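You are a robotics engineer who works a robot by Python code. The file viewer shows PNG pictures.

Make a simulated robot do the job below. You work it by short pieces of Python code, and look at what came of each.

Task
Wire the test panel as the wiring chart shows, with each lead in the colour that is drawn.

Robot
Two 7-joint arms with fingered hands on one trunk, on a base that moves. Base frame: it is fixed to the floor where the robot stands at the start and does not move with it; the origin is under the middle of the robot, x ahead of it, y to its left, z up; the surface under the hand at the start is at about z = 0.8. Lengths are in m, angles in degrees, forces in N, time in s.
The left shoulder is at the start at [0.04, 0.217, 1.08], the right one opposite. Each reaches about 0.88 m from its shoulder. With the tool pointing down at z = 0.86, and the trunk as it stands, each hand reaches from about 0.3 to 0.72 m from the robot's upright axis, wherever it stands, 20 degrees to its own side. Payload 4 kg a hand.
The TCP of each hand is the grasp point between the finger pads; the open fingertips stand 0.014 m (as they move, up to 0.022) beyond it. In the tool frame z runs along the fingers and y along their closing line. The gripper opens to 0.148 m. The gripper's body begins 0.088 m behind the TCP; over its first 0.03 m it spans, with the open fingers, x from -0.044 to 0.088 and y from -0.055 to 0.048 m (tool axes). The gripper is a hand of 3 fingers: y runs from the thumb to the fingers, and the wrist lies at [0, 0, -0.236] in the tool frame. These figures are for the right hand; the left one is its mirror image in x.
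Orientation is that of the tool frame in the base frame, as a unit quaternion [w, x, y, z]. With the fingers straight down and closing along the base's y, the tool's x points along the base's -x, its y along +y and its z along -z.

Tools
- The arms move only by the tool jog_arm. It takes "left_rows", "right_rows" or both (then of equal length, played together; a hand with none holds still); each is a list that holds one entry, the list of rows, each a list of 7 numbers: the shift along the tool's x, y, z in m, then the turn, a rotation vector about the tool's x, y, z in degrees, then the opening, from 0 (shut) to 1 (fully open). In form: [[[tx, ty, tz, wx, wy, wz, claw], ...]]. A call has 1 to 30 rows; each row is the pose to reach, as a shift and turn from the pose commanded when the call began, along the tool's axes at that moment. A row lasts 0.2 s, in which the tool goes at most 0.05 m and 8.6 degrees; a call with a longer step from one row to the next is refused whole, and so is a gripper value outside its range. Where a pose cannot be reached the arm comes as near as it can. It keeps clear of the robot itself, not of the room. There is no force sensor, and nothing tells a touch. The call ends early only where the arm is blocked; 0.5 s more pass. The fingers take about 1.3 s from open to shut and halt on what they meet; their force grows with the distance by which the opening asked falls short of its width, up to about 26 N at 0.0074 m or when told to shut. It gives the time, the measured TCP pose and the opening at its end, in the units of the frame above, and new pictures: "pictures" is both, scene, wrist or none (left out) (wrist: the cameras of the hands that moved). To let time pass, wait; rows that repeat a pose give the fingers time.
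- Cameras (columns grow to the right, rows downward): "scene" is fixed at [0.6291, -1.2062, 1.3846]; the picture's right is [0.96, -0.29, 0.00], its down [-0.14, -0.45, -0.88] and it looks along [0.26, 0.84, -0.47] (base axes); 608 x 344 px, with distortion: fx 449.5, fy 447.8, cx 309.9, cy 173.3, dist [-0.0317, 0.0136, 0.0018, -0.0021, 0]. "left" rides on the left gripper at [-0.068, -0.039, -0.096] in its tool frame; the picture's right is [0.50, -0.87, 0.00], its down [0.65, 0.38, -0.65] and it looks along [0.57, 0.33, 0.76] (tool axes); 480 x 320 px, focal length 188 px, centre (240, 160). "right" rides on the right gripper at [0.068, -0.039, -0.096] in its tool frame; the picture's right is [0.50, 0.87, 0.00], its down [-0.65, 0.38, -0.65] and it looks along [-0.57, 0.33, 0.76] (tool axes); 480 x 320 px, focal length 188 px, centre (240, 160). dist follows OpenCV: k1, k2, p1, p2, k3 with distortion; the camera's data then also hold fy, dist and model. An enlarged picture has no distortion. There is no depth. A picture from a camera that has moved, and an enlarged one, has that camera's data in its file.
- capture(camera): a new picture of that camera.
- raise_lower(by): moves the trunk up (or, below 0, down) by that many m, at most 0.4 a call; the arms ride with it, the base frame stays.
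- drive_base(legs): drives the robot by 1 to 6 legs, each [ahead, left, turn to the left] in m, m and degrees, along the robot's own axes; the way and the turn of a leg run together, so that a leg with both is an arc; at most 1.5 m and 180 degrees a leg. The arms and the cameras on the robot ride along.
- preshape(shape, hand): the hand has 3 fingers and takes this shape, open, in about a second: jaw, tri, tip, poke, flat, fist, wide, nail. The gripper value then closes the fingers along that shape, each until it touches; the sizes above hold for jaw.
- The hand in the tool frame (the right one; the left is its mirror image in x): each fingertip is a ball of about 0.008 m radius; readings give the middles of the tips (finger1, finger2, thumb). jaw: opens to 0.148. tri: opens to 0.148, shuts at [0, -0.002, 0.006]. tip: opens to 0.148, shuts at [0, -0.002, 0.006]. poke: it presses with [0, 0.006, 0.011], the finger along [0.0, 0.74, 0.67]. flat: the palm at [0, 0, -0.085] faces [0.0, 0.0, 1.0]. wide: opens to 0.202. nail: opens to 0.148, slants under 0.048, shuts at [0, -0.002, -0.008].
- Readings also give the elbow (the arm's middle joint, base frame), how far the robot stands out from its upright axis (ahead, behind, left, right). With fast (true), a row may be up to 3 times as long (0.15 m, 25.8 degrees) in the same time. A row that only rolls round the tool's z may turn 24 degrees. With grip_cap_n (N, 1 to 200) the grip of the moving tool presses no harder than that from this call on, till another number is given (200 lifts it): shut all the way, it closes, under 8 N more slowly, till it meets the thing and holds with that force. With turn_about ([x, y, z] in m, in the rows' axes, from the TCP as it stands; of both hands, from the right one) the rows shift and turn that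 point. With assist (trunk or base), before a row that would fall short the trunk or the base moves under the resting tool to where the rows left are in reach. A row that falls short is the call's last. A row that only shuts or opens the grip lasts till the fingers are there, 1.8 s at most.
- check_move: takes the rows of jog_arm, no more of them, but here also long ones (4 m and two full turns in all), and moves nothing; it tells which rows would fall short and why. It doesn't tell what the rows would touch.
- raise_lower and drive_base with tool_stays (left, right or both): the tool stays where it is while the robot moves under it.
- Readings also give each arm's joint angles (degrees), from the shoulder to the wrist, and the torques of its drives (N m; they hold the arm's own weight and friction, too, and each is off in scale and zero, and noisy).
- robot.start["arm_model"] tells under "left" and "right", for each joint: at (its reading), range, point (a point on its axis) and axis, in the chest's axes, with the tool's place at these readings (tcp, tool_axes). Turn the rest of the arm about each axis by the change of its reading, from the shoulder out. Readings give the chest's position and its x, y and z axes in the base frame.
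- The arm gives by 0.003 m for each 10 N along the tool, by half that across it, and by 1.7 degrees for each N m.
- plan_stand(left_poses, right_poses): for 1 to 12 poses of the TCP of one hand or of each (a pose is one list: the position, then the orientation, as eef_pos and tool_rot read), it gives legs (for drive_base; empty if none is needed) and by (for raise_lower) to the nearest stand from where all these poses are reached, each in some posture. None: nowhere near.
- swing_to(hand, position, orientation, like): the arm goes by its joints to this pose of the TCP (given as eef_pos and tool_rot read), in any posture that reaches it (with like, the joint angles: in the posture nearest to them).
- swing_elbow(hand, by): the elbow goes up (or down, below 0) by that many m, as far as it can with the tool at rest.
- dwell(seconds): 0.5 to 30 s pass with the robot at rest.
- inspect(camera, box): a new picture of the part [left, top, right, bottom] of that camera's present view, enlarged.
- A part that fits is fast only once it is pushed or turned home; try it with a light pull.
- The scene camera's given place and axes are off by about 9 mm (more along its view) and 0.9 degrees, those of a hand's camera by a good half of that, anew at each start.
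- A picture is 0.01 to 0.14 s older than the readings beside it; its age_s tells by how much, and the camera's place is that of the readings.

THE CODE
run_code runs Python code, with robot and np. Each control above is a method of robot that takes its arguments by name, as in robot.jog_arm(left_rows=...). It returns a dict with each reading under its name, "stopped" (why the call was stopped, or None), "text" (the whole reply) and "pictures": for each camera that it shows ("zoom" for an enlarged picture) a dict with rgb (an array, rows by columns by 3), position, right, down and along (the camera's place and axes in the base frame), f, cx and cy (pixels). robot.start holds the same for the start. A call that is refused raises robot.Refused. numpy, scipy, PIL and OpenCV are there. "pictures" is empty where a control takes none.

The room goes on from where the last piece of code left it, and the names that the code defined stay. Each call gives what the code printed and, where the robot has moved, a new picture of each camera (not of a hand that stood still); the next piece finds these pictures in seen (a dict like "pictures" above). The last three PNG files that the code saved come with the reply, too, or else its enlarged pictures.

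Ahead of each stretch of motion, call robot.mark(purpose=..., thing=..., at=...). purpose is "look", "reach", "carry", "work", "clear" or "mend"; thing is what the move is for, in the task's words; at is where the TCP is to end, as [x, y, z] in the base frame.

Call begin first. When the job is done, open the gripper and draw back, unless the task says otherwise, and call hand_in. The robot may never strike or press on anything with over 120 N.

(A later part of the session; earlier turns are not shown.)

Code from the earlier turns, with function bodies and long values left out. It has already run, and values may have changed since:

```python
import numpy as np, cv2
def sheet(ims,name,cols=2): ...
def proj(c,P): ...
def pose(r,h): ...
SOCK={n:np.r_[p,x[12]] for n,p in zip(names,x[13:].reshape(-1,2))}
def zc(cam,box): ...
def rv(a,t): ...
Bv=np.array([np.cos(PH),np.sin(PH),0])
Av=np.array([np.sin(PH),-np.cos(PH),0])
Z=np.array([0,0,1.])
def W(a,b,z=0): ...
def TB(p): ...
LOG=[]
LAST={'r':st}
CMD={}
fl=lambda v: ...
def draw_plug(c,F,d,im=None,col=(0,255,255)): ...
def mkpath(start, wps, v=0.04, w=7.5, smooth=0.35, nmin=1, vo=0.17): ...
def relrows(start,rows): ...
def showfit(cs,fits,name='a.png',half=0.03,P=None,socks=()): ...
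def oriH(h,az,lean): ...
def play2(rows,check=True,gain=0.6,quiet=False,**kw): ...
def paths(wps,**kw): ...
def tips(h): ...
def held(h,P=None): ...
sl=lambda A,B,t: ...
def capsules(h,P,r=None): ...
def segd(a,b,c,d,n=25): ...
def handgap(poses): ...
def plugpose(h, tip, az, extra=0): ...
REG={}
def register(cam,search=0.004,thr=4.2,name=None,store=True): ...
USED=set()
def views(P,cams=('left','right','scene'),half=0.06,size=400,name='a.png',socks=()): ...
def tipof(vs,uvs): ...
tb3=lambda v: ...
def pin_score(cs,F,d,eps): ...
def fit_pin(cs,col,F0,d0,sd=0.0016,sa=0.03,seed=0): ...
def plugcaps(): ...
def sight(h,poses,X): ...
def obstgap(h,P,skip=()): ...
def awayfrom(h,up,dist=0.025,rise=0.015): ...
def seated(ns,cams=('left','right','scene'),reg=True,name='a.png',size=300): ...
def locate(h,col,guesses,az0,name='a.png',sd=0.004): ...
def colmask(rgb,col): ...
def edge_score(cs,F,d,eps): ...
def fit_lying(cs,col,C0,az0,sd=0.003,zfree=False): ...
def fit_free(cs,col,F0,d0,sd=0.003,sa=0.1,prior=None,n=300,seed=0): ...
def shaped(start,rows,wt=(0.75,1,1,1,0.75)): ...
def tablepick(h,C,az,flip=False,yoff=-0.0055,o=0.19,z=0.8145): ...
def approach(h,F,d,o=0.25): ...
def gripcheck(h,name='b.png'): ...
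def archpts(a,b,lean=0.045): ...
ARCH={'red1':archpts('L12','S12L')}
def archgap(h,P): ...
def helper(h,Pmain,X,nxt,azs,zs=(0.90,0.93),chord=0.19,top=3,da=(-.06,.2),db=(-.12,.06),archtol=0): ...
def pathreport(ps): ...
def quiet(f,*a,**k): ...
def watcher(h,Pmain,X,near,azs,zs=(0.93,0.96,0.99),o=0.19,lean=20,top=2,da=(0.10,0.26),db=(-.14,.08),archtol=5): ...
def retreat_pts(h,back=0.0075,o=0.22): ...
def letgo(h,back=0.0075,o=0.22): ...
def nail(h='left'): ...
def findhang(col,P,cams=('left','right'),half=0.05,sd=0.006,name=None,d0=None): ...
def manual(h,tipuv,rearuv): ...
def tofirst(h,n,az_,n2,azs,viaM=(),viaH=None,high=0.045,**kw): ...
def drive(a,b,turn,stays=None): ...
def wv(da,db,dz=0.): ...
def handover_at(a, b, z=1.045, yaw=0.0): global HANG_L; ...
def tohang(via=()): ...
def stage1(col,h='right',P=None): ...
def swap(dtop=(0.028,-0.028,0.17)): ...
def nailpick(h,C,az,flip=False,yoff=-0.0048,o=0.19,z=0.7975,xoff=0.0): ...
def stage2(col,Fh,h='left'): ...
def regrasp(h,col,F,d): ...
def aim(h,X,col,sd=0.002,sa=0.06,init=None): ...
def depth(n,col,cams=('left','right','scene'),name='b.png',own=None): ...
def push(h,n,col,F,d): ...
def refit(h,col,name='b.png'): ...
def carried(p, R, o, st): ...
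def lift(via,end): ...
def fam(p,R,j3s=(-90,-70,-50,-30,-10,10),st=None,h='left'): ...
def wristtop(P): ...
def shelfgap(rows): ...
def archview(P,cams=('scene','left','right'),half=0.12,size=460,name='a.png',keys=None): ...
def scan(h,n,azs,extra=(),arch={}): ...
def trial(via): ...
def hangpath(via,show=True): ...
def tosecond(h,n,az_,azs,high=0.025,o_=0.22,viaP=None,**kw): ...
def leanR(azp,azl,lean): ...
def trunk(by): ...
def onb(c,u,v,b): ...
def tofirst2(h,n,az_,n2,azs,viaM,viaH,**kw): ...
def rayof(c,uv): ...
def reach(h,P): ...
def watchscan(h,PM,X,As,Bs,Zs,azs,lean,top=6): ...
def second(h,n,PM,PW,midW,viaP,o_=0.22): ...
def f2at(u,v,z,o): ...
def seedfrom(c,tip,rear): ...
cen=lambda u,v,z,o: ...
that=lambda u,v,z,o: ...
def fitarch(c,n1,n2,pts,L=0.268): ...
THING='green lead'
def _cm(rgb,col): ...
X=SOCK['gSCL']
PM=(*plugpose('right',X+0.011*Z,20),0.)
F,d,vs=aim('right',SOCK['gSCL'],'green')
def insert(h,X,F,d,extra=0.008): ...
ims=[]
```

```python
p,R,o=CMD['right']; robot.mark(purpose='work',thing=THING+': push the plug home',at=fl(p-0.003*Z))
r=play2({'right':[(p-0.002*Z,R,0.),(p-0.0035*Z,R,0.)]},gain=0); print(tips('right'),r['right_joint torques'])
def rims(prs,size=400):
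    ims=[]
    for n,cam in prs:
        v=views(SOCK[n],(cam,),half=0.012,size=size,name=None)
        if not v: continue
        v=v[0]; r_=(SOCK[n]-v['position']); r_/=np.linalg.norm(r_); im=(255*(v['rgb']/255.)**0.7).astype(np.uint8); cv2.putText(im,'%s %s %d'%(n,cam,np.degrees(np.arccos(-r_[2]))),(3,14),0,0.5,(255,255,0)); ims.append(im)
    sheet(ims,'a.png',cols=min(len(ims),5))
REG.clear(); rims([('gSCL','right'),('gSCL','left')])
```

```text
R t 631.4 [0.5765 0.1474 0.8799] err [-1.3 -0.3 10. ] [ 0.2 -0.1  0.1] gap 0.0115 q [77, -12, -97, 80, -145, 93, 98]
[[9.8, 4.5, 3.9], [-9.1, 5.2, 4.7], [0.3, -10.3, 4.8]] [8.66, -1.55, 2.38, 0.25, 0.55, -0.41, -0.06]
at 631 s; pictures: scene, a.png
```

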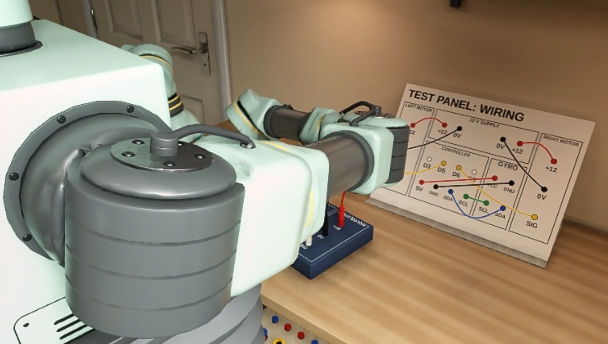

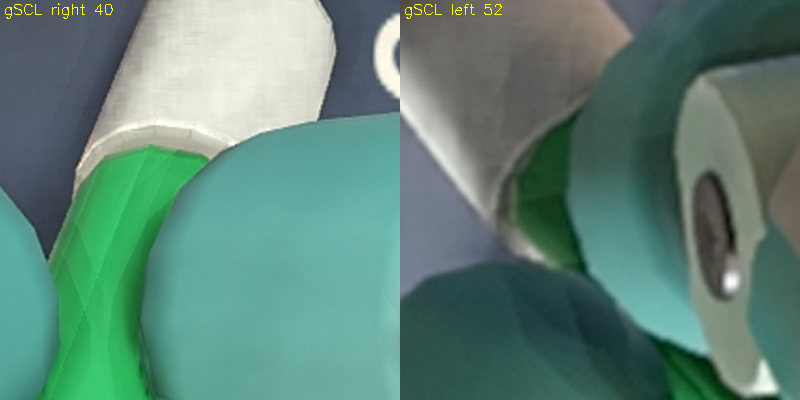

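```python
rims([('D5','left'),('D6','left'),('RSIG','right'),('SDA','right'),('gSDA','left')],320)
z=views(W(0.60,0.175,0.895),('right','left'),half=0.05,size=560,name='b.png')
P=(*pose(LAST['r'],'right'),0.)
for i,(a,b,r_) in enumerate(capsules('right',P)[:9]):
    ds={n:round(1000*(segd(a,b,SOCK[n],SOCK[n]+0.033*Z,12)-r_-0.006),1) for n in('VCC','gSDA','gGND')}; print(i,TB(a).round(3),TB(b).round(3),ds)
```

```text
right does not see it
0 [0.58  0.139 0.871] [0.587 0.119 0.878] {'VCC': np.float64(37.0), 'gSDA': np.float64(21.0), 'gGND': np.float64(49.0)}
1 [0.587 0.119 0.878] [0.596 0.095 0.905] {'VCC': np.float64(55.9), 'gSDA': np.float64(22.1), 'gGND': np.float64(60.0)}
2 [0.596 0.095 0.905] [0.597 0.091 0.955] {'VCC': np.float64(82.0), 'gSDA': np.float64(37.1), 'gGND': np.float64(79.9)}
3 [0.565 0.151 0.876] [0.548 0.15  0.89 ] {'VCC': np.float64(29.8), 'gSDA': np.float64(38.5), 'gGND': np.float64(53.6)}
4 [0.548 0.15  0.89 ] [0.534 0.145 0.924] {'VCC': np.float64(39.6), 'gSDA': np.float64(54.7), 'gGND': np.float64(68.5)}
5 [0.534 0.145 0.924] [0.548 0.13  0.969] {'VCC': np.float64(61.6), 'gSDA': np.float64(75.1), 'gGND': np.float64(89.5)}
6 [0.583 0.158 0.876] [0.594 0.163 0.895] {'VCC': np.float64(11.9), 'gSDA': np.float64(15.9), 'gGND': np.float64(20.9)}
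7 [0.594 0.163 0.895] [0.613 0.175 0.927] {'VCC': np.float64(11.9), 'gSDA': np.float64(15.9), 'gGND': np.float64(16.3)}
8 [0.613 0.175 0.927] [0.608 0.152 0.97 ] {'VCC': np.float64(30.3), 'gSDA': np.float64(32.5), 'gGND': np.float64(21.9)}
at 631 s; pictures: a.png, b.png
```

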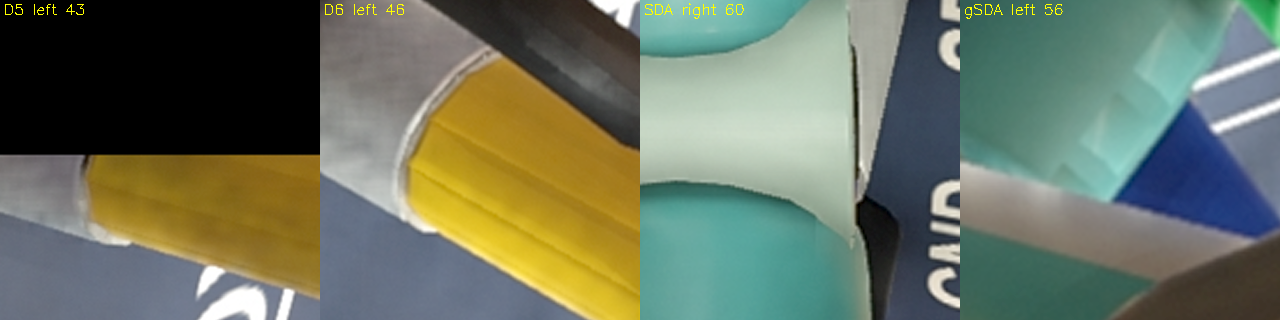

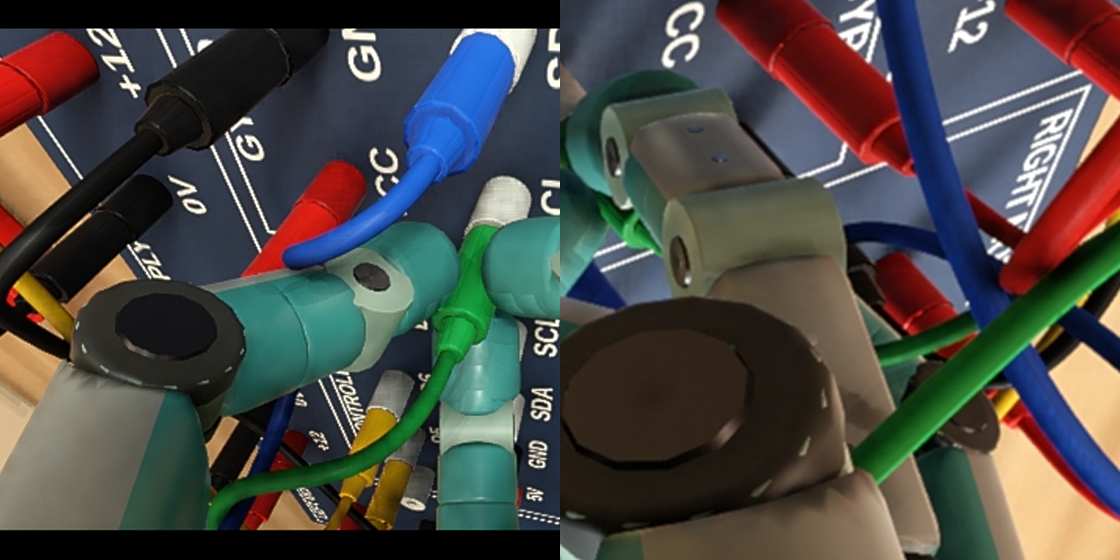

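```python
p,R,o=CMD['right']; robot.mark(purpose='work',thing=THING+': try the plug with a light pull',at=fl(p+0.013*Z))
r=play2({'right':[(p+s*Z,R,0.) for s in(0.005,0.010,0.0135)]},gain=0); print(tips('right'),r['right_joint torques'])
REG.clear(); rims([('gSCL','right'),('gSCL','left')])
```

```text
R t 632.5 [0.5767 0.1463 0.8824] err [-1.1 -1.4 -1. ] [-0.2  0.2 -0. ] gap 0.0108 q [77, -12, -97, 81, -144, 93, 98]
[[11.1, 6.8, 5.3], [-8.7, 6.1, 5.4], [0.3, -10.3, 4.8]] [17.66, -2.83, 9.46, 1.57, -0.85, -0.85, 0.02]
at 633 s; pictures: scene, a.png
```

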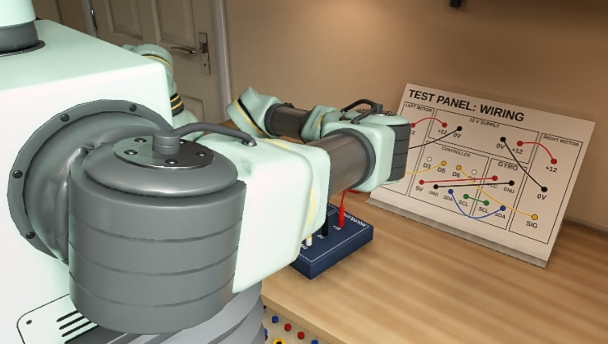

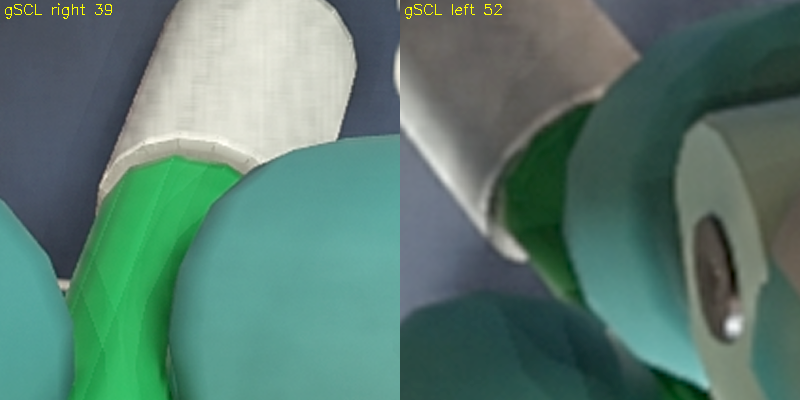

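```python
p,R,o=CMD['right']; p1=p-0.0012*Av-0.0012*Bv; robot.mark(purpose='work',thing=THING+': push the plug home',at=fl(p1-0.013*Z))
r=play2({'right':[(p1-s*Z,R,0.) for s in(0.004,0.009,0.013)]},gain=0); print(tips('right'),r['right_joint torques'])
REG.clear(); rims([('gSCL','right'),('gSCL','left')])
```

```text
R t 633.4 [0.575  0.1464 0.8784] err [-1.6 -0.1  8. ] [ 0.3 -0.2  0. ] gap 0.0115 q [76, -12, -97, 80, -145, 93, 99]
[[9.6, 4.6, 4.2], [-7.7, 4.4, 5.3], [-0.4, -13.9, 4.6]] [8.35, -3.0, 2.53, 0.38, 0.49, -0.54, 0.0]
at 633 s; pictures: scene, a.png
```

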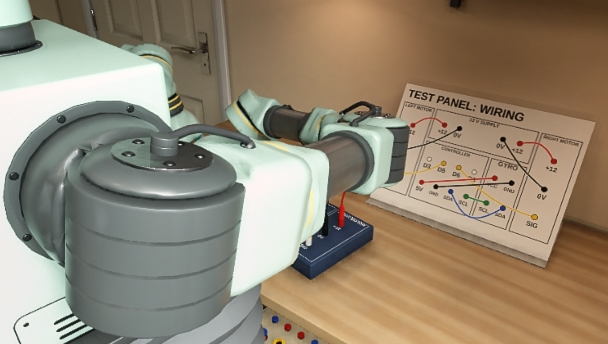

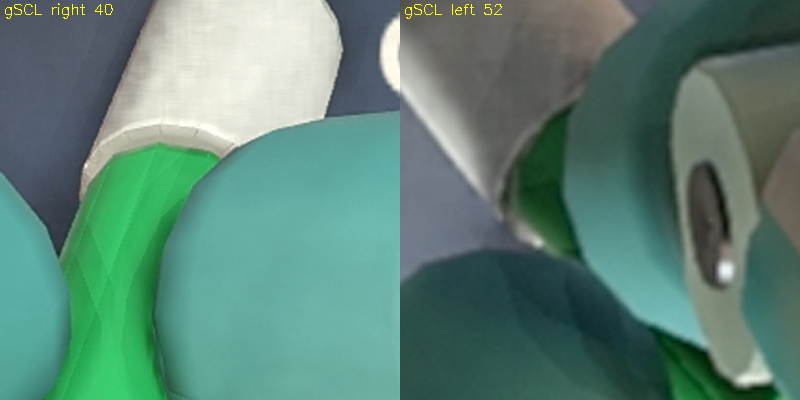

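```python
X=SOCK['SCL']; PM=(*plugpose('left',X+0.011*Z,-58),0.); print(reach('left',PM))
watchscan('right',PM,X,(0.62,0.64,0.66,0.68),(0.04,0.06,0.08),(0.93,0.96),(10,25,40),20,10)
```

```text
119
(np.float64(8.6), 0.68, 0.06, 0.93, 25) 47.7 {} J4 120 gap 0.085
(np.float64(8.3), 0.64, 0.04, 0.93, 10) 73.9 {} J4 117 gap 0.066
(np.float64(5.9), 0.62, 0.08, 0.96, 10) 67.6 {'h': 36} J4 108 gap 0.026
(np.float64(5.9), 0.66, 0.08, 0.93, 25) 36.5 {'yel1': 29} J4 114 gap 0.057
(np.float64(5.7), 0.62, 0.06, 0.93, 10) 60.6 {} J4 110 gap 0.039
(np.float64(5.2), 0.66, 0.08, 0.96, 25) 61.4 {} J4 115 gap 0.06
(np.float64(5.2), 0.68, 0.06, 0.96, 25) 69.5 {} J4 121 gap 0.087
(np.float64(5.1), 0.64, 0.04, 0.96, 10) 90.6 {} J4 118 gap 0.069
(np.float64(4.8), 0.64, 0.08, 0.93, 25) 45.9 {'yel1': 37} J4 111 gap 0.042
(np.float64(4.5), 0.66, 0.06, 0.93, 25) 50.1 {} J4 118 gap 0.07
at 633 s; pictures: none, as the robot has not moved
```

```python
PW=(W(0.68,0.06,0.93),oriH('right',25,20),0.19)
up,aw=retreat_pts('right',back=0.008,o=0.19); keepc=CMD['right']; CMD['right']=[keepc[0]+0.008*Z,keepc[1],0.19]
ra=mkpath(CMD['right'],[up,(W(0.605,0.10,0.93),up[1],0.19),PW],v=0.02,smooth=0.6)
rb=mkpath(CMD['left'],[(W(0.517,0.088,0.922),PM[1],0.),(W(0.526,0.125,0.912),PM[1],0.),PM],v=0.018,smooth=0.7)
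rb=[tuple(CMD['left'])]*3+rb; ra=ra+[ra[-1]]*(len(rb)-len(ra)); ps={'left':rb,'right':ra}; CMD['right']=keepc
g,ch=pathreport(ps); print([float(handgap({'left':a,'right':b})) for a,b in zip(rb,ra)]); assert g>0.02
t=robot.check_move(**{k+'_rows':[relrows(CMD[k],v)] for k,v in ps.items()})['text']; assert t.startswith('every row'),t
letgo('right',back=0.008,o=0.19); robot.mark(purpose='carry',thing=THING+' to the controller SCL socket',at=fl(PM[0])); play2(ps)
F,d,vs=aim('left',SOCK['SCL'],'green')
```

```text
left post gap 16.1 arches {'black1': 12, 'yel1': 11, 'yel2': 44, 'g': 7, 'f': -9, 'h': -12, 'black2': 89, 'red2': 118, 'red1': 103}
right post gap -0.6 arches {'black1': 113, 'red2': 74, 'black2': 64, 'yel1': 13, 'yel2': 97, 'g': 7, 'f': 16, 'h': -17}
rows 12 min gap 0.034 chord 0.125 0.179
[0.056, 0.057, 0.06, 0.058, 0.046, 0.037, 0.034, 0.041, 0.059, 0.073, 0.08, 0.085]
R t 635.2 [0.5767 0.146  0.8783] err [ 0.1 -0.6 -0.1] [-0.  0. -0.] gap 0.0291 q [77, -12, -97, 81, -145, 93, 99]
L t 638.3 [0.5275 0.1537 0.9074] err [-0.5  1.4 -0.3] [-0.3  0.1  0.1] gap 0.0096 q [75, 60, -89, 121, -130, 79, 52]
R t 638.3 [0.6783 0.0573 0.9292] err [-1.7 -2.7 -0.8] [-0.2 -0.3 -0.1] gap 0.0294 q [83, 7, -98, 121, -152, 101, 111]
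left 1 sockets [ 0.1 -1.2  0.5 -1.5 -0.5 -0.6]
right 1 sockets [-0.3 -0.4 -0.7 -2.2  0.2  0.8]
  left ring 3.6 [-0.4  0. ]  right ring 4.8 [-0.1  0.1]  scene ring 0.4 [1.1 0.4]
tip-socket [ 0.6  1.6 10.1] tilt [ 3.7 -0. ] scores [0.82 0.87 0.86 0.8 ] spread [1.4 0.  0.2 0.4]
at 638 s; pictures: scene, right, left, a.png
```

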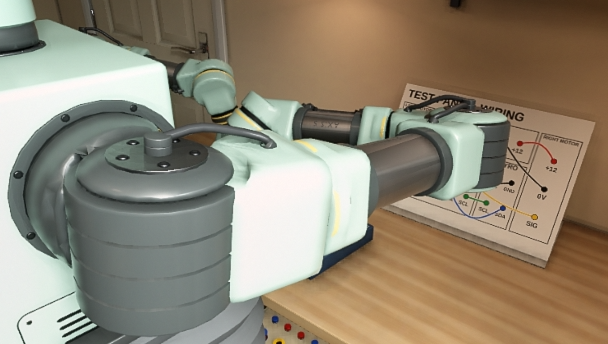

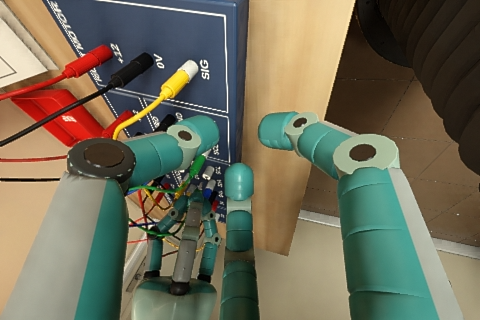

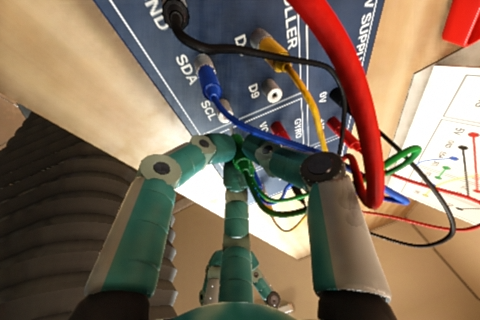

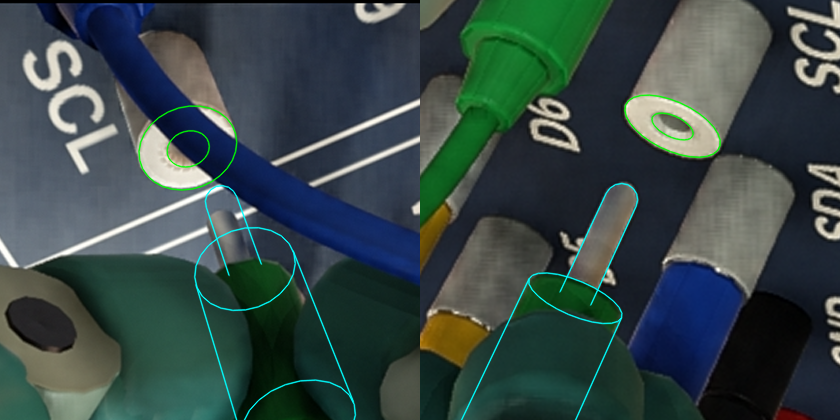

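```python
T_=tipof(vs,[(222,223),(202,199)]); F0,d0=held('left'); X=SOCK['SCL']; print(tb3(T_+0.002*d0-X),'held tip',tb3(F0+0.016*d0-X),np.degrees([d0@Av,d0@Bv]).round(1))
fits=[fit_pin(vs,'green',T_-0.014*d0,d0,0.0004,0.04,s) for s in(0,1,2)]
for F,d,s in fits: print(tb3(F+0.016*d-X),np.degrees([d@Av,d@Bv]).round(1),round(s,2))
F,d,s=max(fits,key=lambda t:t[2])
if np.linalg.norm(F+0.014*d-T_)>0.0008: d=d0; F=T_-0.014*d0; print('using hand-picked')
showfit(vs,[(F,d)],half=0.026,P=X+0.013*Z,socks=[X])
```

```text
res [0. 0.]
[ 2.6  0.2 11.2] held tip [-0.4  1.3 10.7] [ 0.1 -0.3]
[ 3.3  0.1 11.5] [3.2 0.8] 0.93
[ 3.   0.2 11.5] [2.3 1. ] 0.95
[ 3.   0.2 11.5] [2.3 1.1] 0.95
at 638 s; pictures: a.png
```

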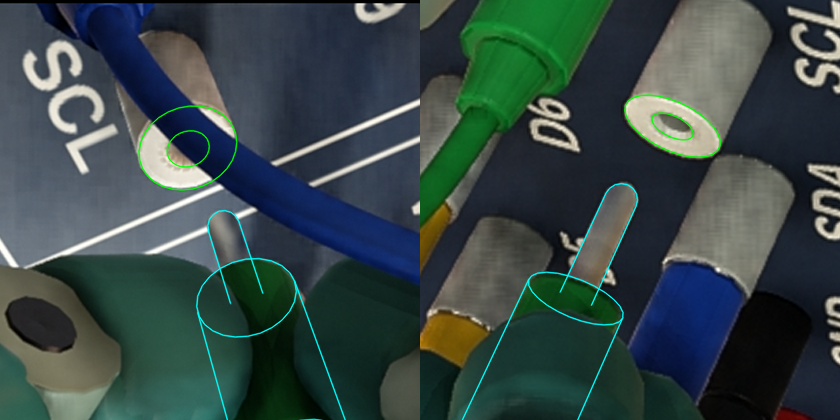

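```python
r=insert('left',SOCK['SCL'],F,d); USED.add('SCL')
REG.clear(); rims([('SCL','left'),('SCL','right'),('gSCL','right'),('SDA','right')])
vs=views(SOCK['SCL']+0.018*Z,('left','right'),half=0.03,size=400,name=None); sheet([draw_plug(c,SOCK['SCL'],-Z) for c in vs],'b.png',cols=2)
```

```text
L t 640.3 [0.5262 0.1539 0.8794] err [-0.1  0.2  7.2] [ 0.  -0.4 -0.3] gap 0.0107 q [73, 58, -91, 118, -132, 78, 51]
[[-8.5, 4.7, 4.7], [8.4, 4.9, 4.7], [0.2, -12.6, 5.6]] shoulder torque drop 4.9
at 640 s; pictures: scene, left, a.png, b.png
```

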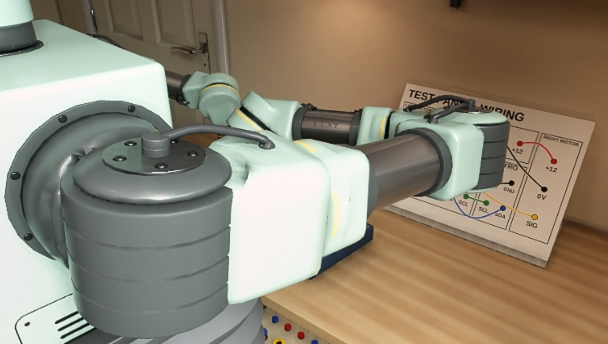

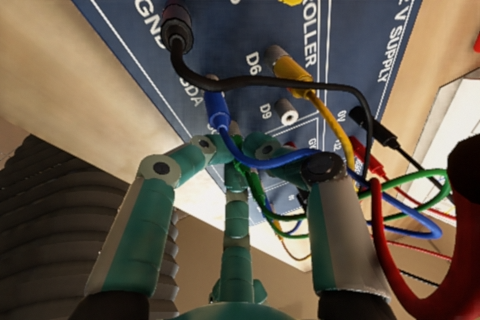

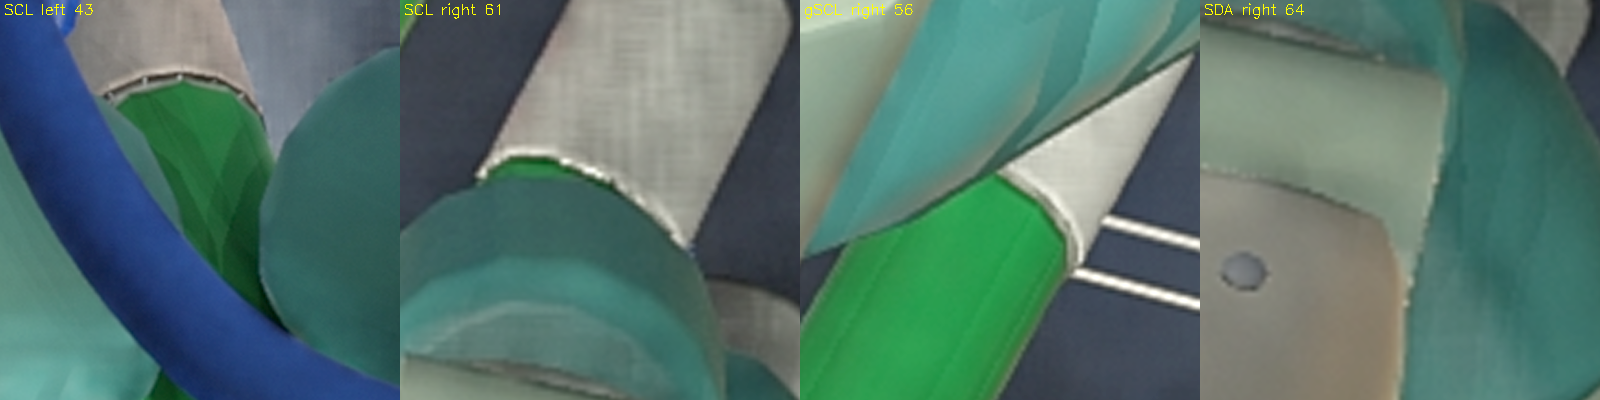

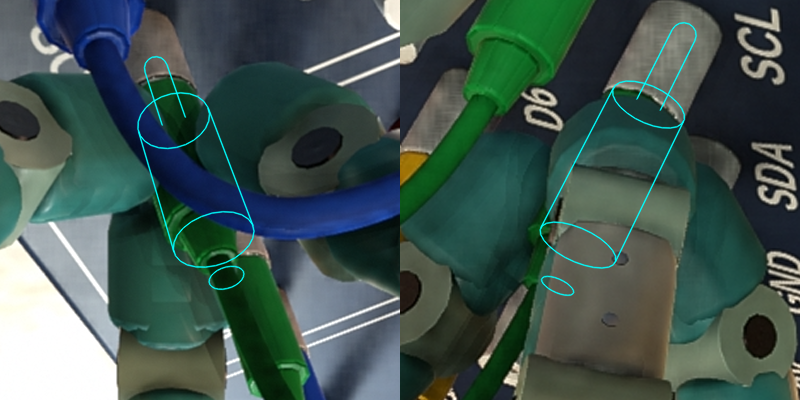

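```python
ARCH['i']=archpts('SCL','gSCL',0.04)
up,aw=retreat_pts('left',o=0.19); keepc=CMD['left']; CMD['left']=[keepc[0]+0.0075*Z,keepc[1],0.19]
RL=oriH('left',-45,18); RR=oriH('right',30,20)
L=[up,(W(0.512,0.105,0.93),up[1],0.19),(W(0.485,0.085,0.99),sl(up[1],RL,.6),0.3),(W(0.45,0.10,1.10),RL,1.0)]
Rr=[(W(0.74,0.06,0.99),RR,0.4),(W(0.81,0.08,1.08),RR,1.0)]
ps=paths({'left':L,'right':Rr},v=0.022,vo=0.14,smooth=0.7); CMD['left']=keepc; pathreport(ps)
t=robot.check_move(**{k+'_rows':[relrows(CMD[k],v)] for k,v in ps.items()})['text']; assert t.startswith('every row'),t
letgo('left',o=0.19); robot.mark(purpose='clear',thing='wired test panel',at=fl(L[-1][0])); r=play2(ps,grip_cap_n=200)
```

```text
left post gap 0.5 arches {'red1': 98, 'black1': 8, 'red2': 118, 'black2': 89, 'yel1': 1, 'yel2': 37, 'g': 4, 'f': -12, 'h': -12, 'i': 4}
right post gap 51.9 arches {'red2': 137, 'black2': 91, 'yel1': 49, 'g': 121, 'f': 130, 'h': 77, 'i': 106}
rows 14 min gap 0.09 chord 0.193 0.361
L t 642.3 [0.5262 0.1537 0.8799] err [-0.1  0.1  0.2] [-0.1 -0.1 -0.3] gap 0.0279 q [73, 58, -91, 118, -132, 79, 51]
L t 646.5 [0.4494 0.0992 1.1017] err [-0.6 -0.8  1.7] [-0.1  0.1 -0.2] gap 0.1472 q [103, 76, -81, 131, -113, 105, 48]
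R t 646.5 [0.8113 0.08   1.0816] err [1.3 0.  1.6] [-0.  -0.3 -0.3] gap 0.1474 q [99, 31, -83, 127, -126, 101, 87]
at 646 s; pictures: scene, right, left
```

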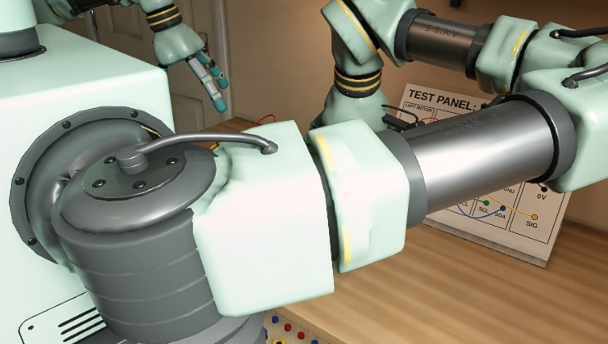

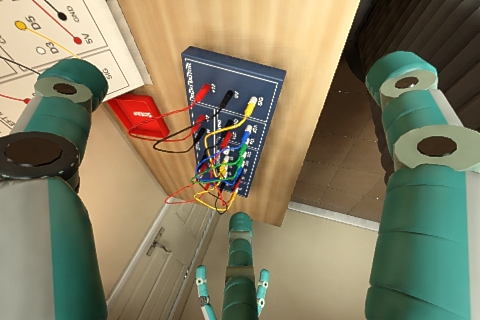

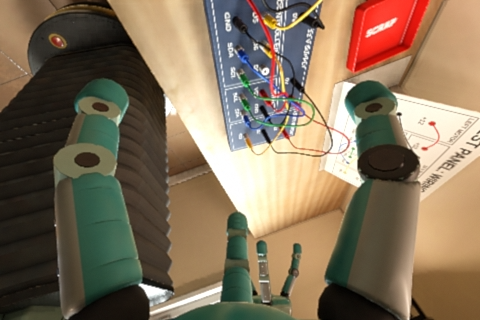

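```python
REG.clear(); order=['L12','S12L','L0','S0L','S12R','R12','S0R','R0','LSIG','D5','D6','RSIG','5V','VCC','GND','gGND','SDA','gSDA','SCL','gSCL']
for cam,nm in(('right','a.png'),('left','b.png')):
    ims=[]
    for n in order:
        v=quiet(views,SOCK[n]+0.008*Z,(cam,),half=0.024,size=280,name=None)
        im=(255*(v[0]['rgb']/255.)**0.7).astype(np.uint8) if v else np.zeros((280,280,3),np.uint8)
        if v: u,w=proj(v[0],SOCK[n])[0]; cv2.circle(im,(int(u),int(w)),2,(0,255,255),-1)
        cv2.putText(im,n,(3,16),0,0.6,(255,255,0),2); ims.append(im)
    sheet(ims,nm,cols=5)
z1=zc('right',[150,40,330,230]); z2=zc('left',[180,0,370,170]); sheet([cv2.resize(z['rgb'],None,fx=1.6,fy=1.6,interpolation=cv2.INTER_CUBIC) for z in(z1,z2)],'c.png',cols=2)
```

```text
at 646 s; pictures: a.png, b.png, c.png
```

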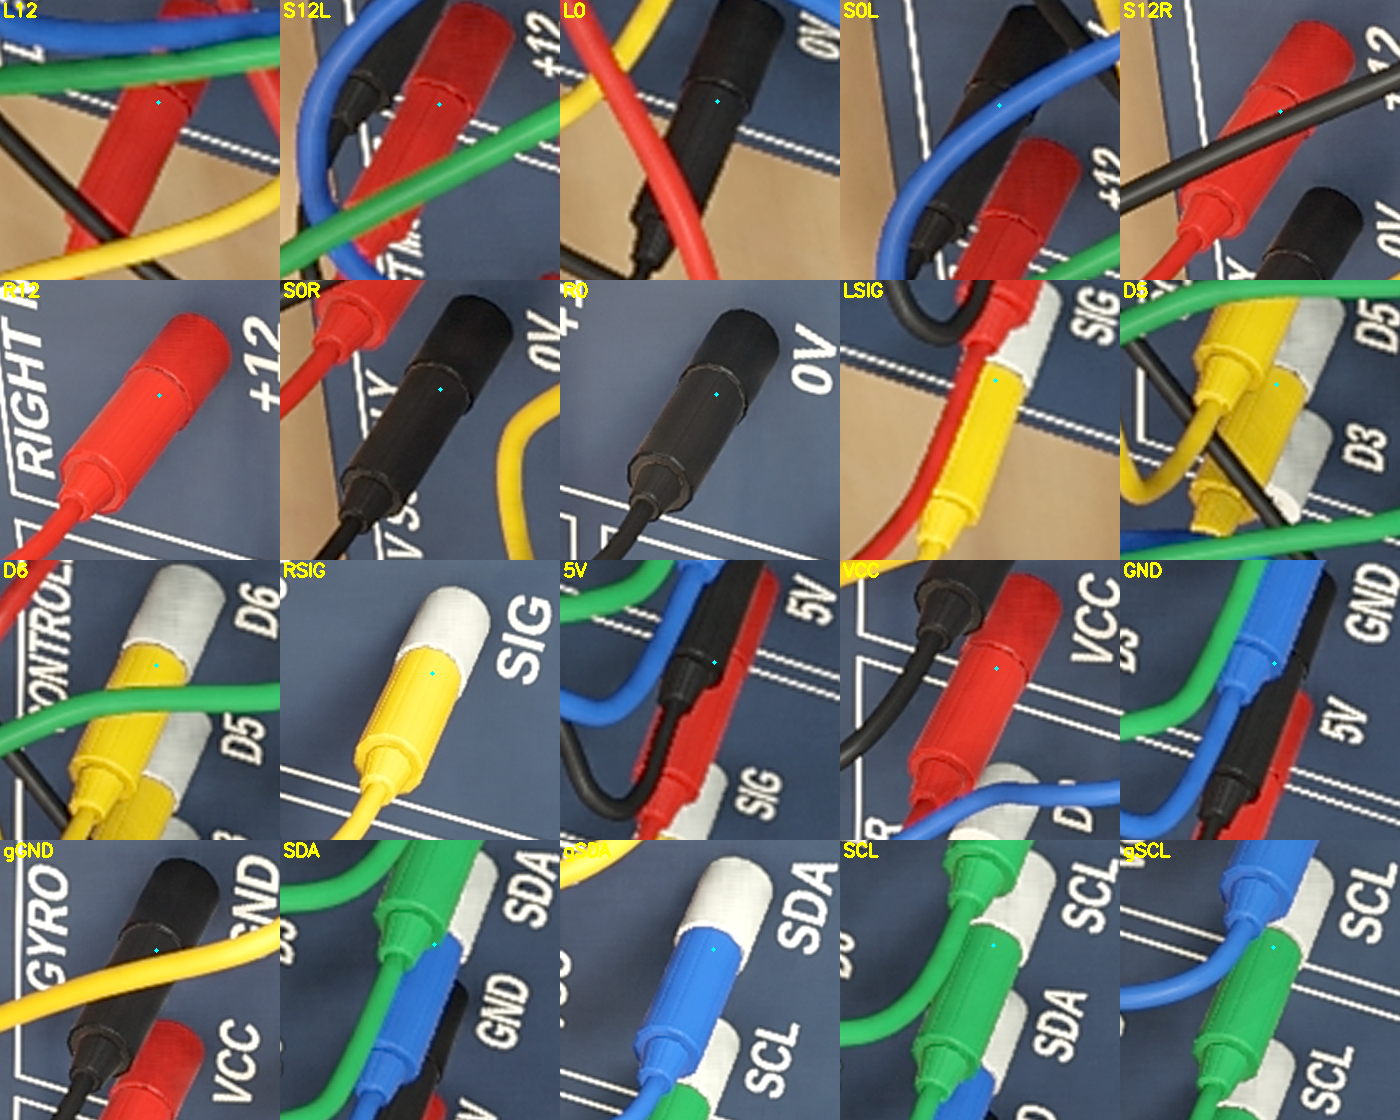

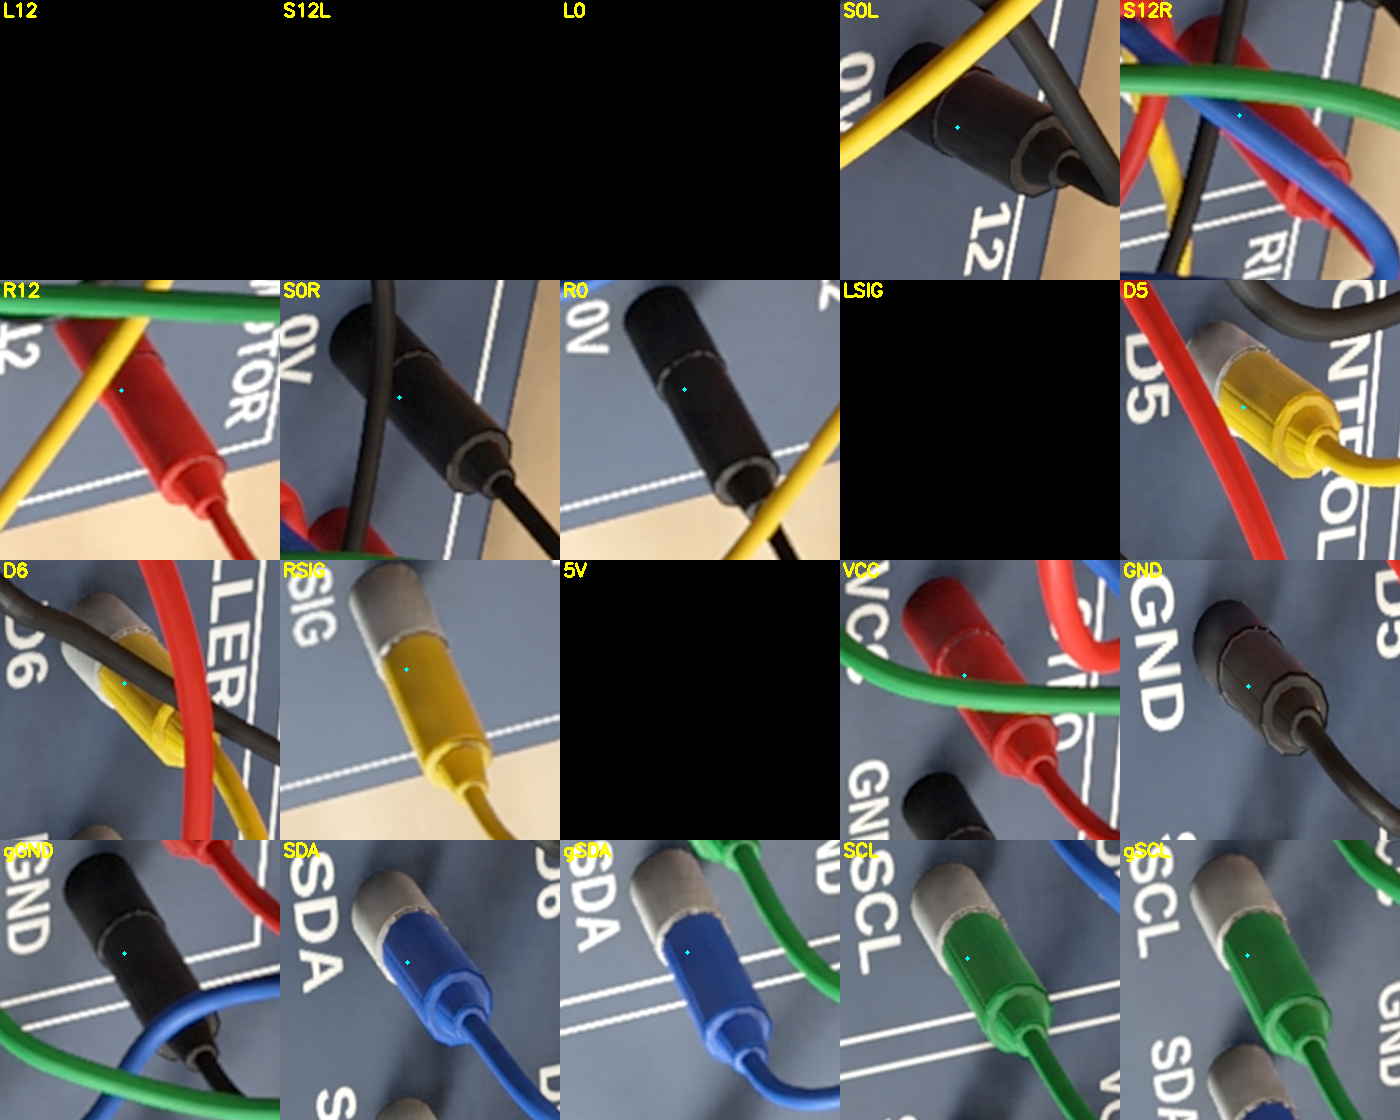

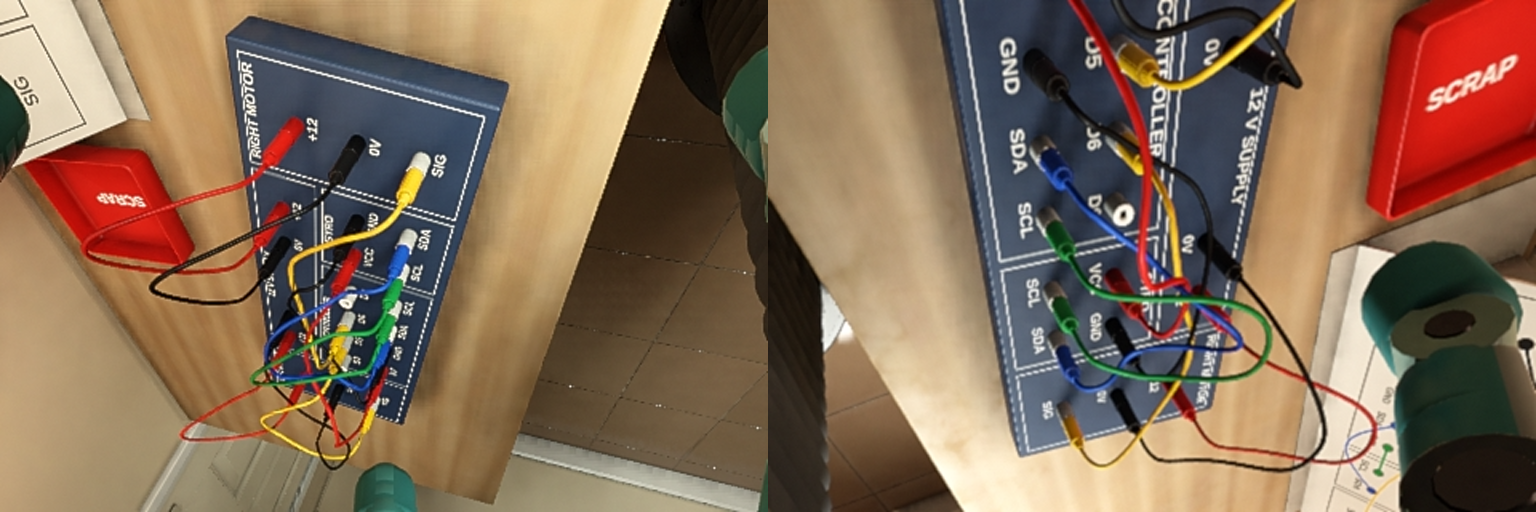

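Request:
hand_in()

```text
Handed in.
```

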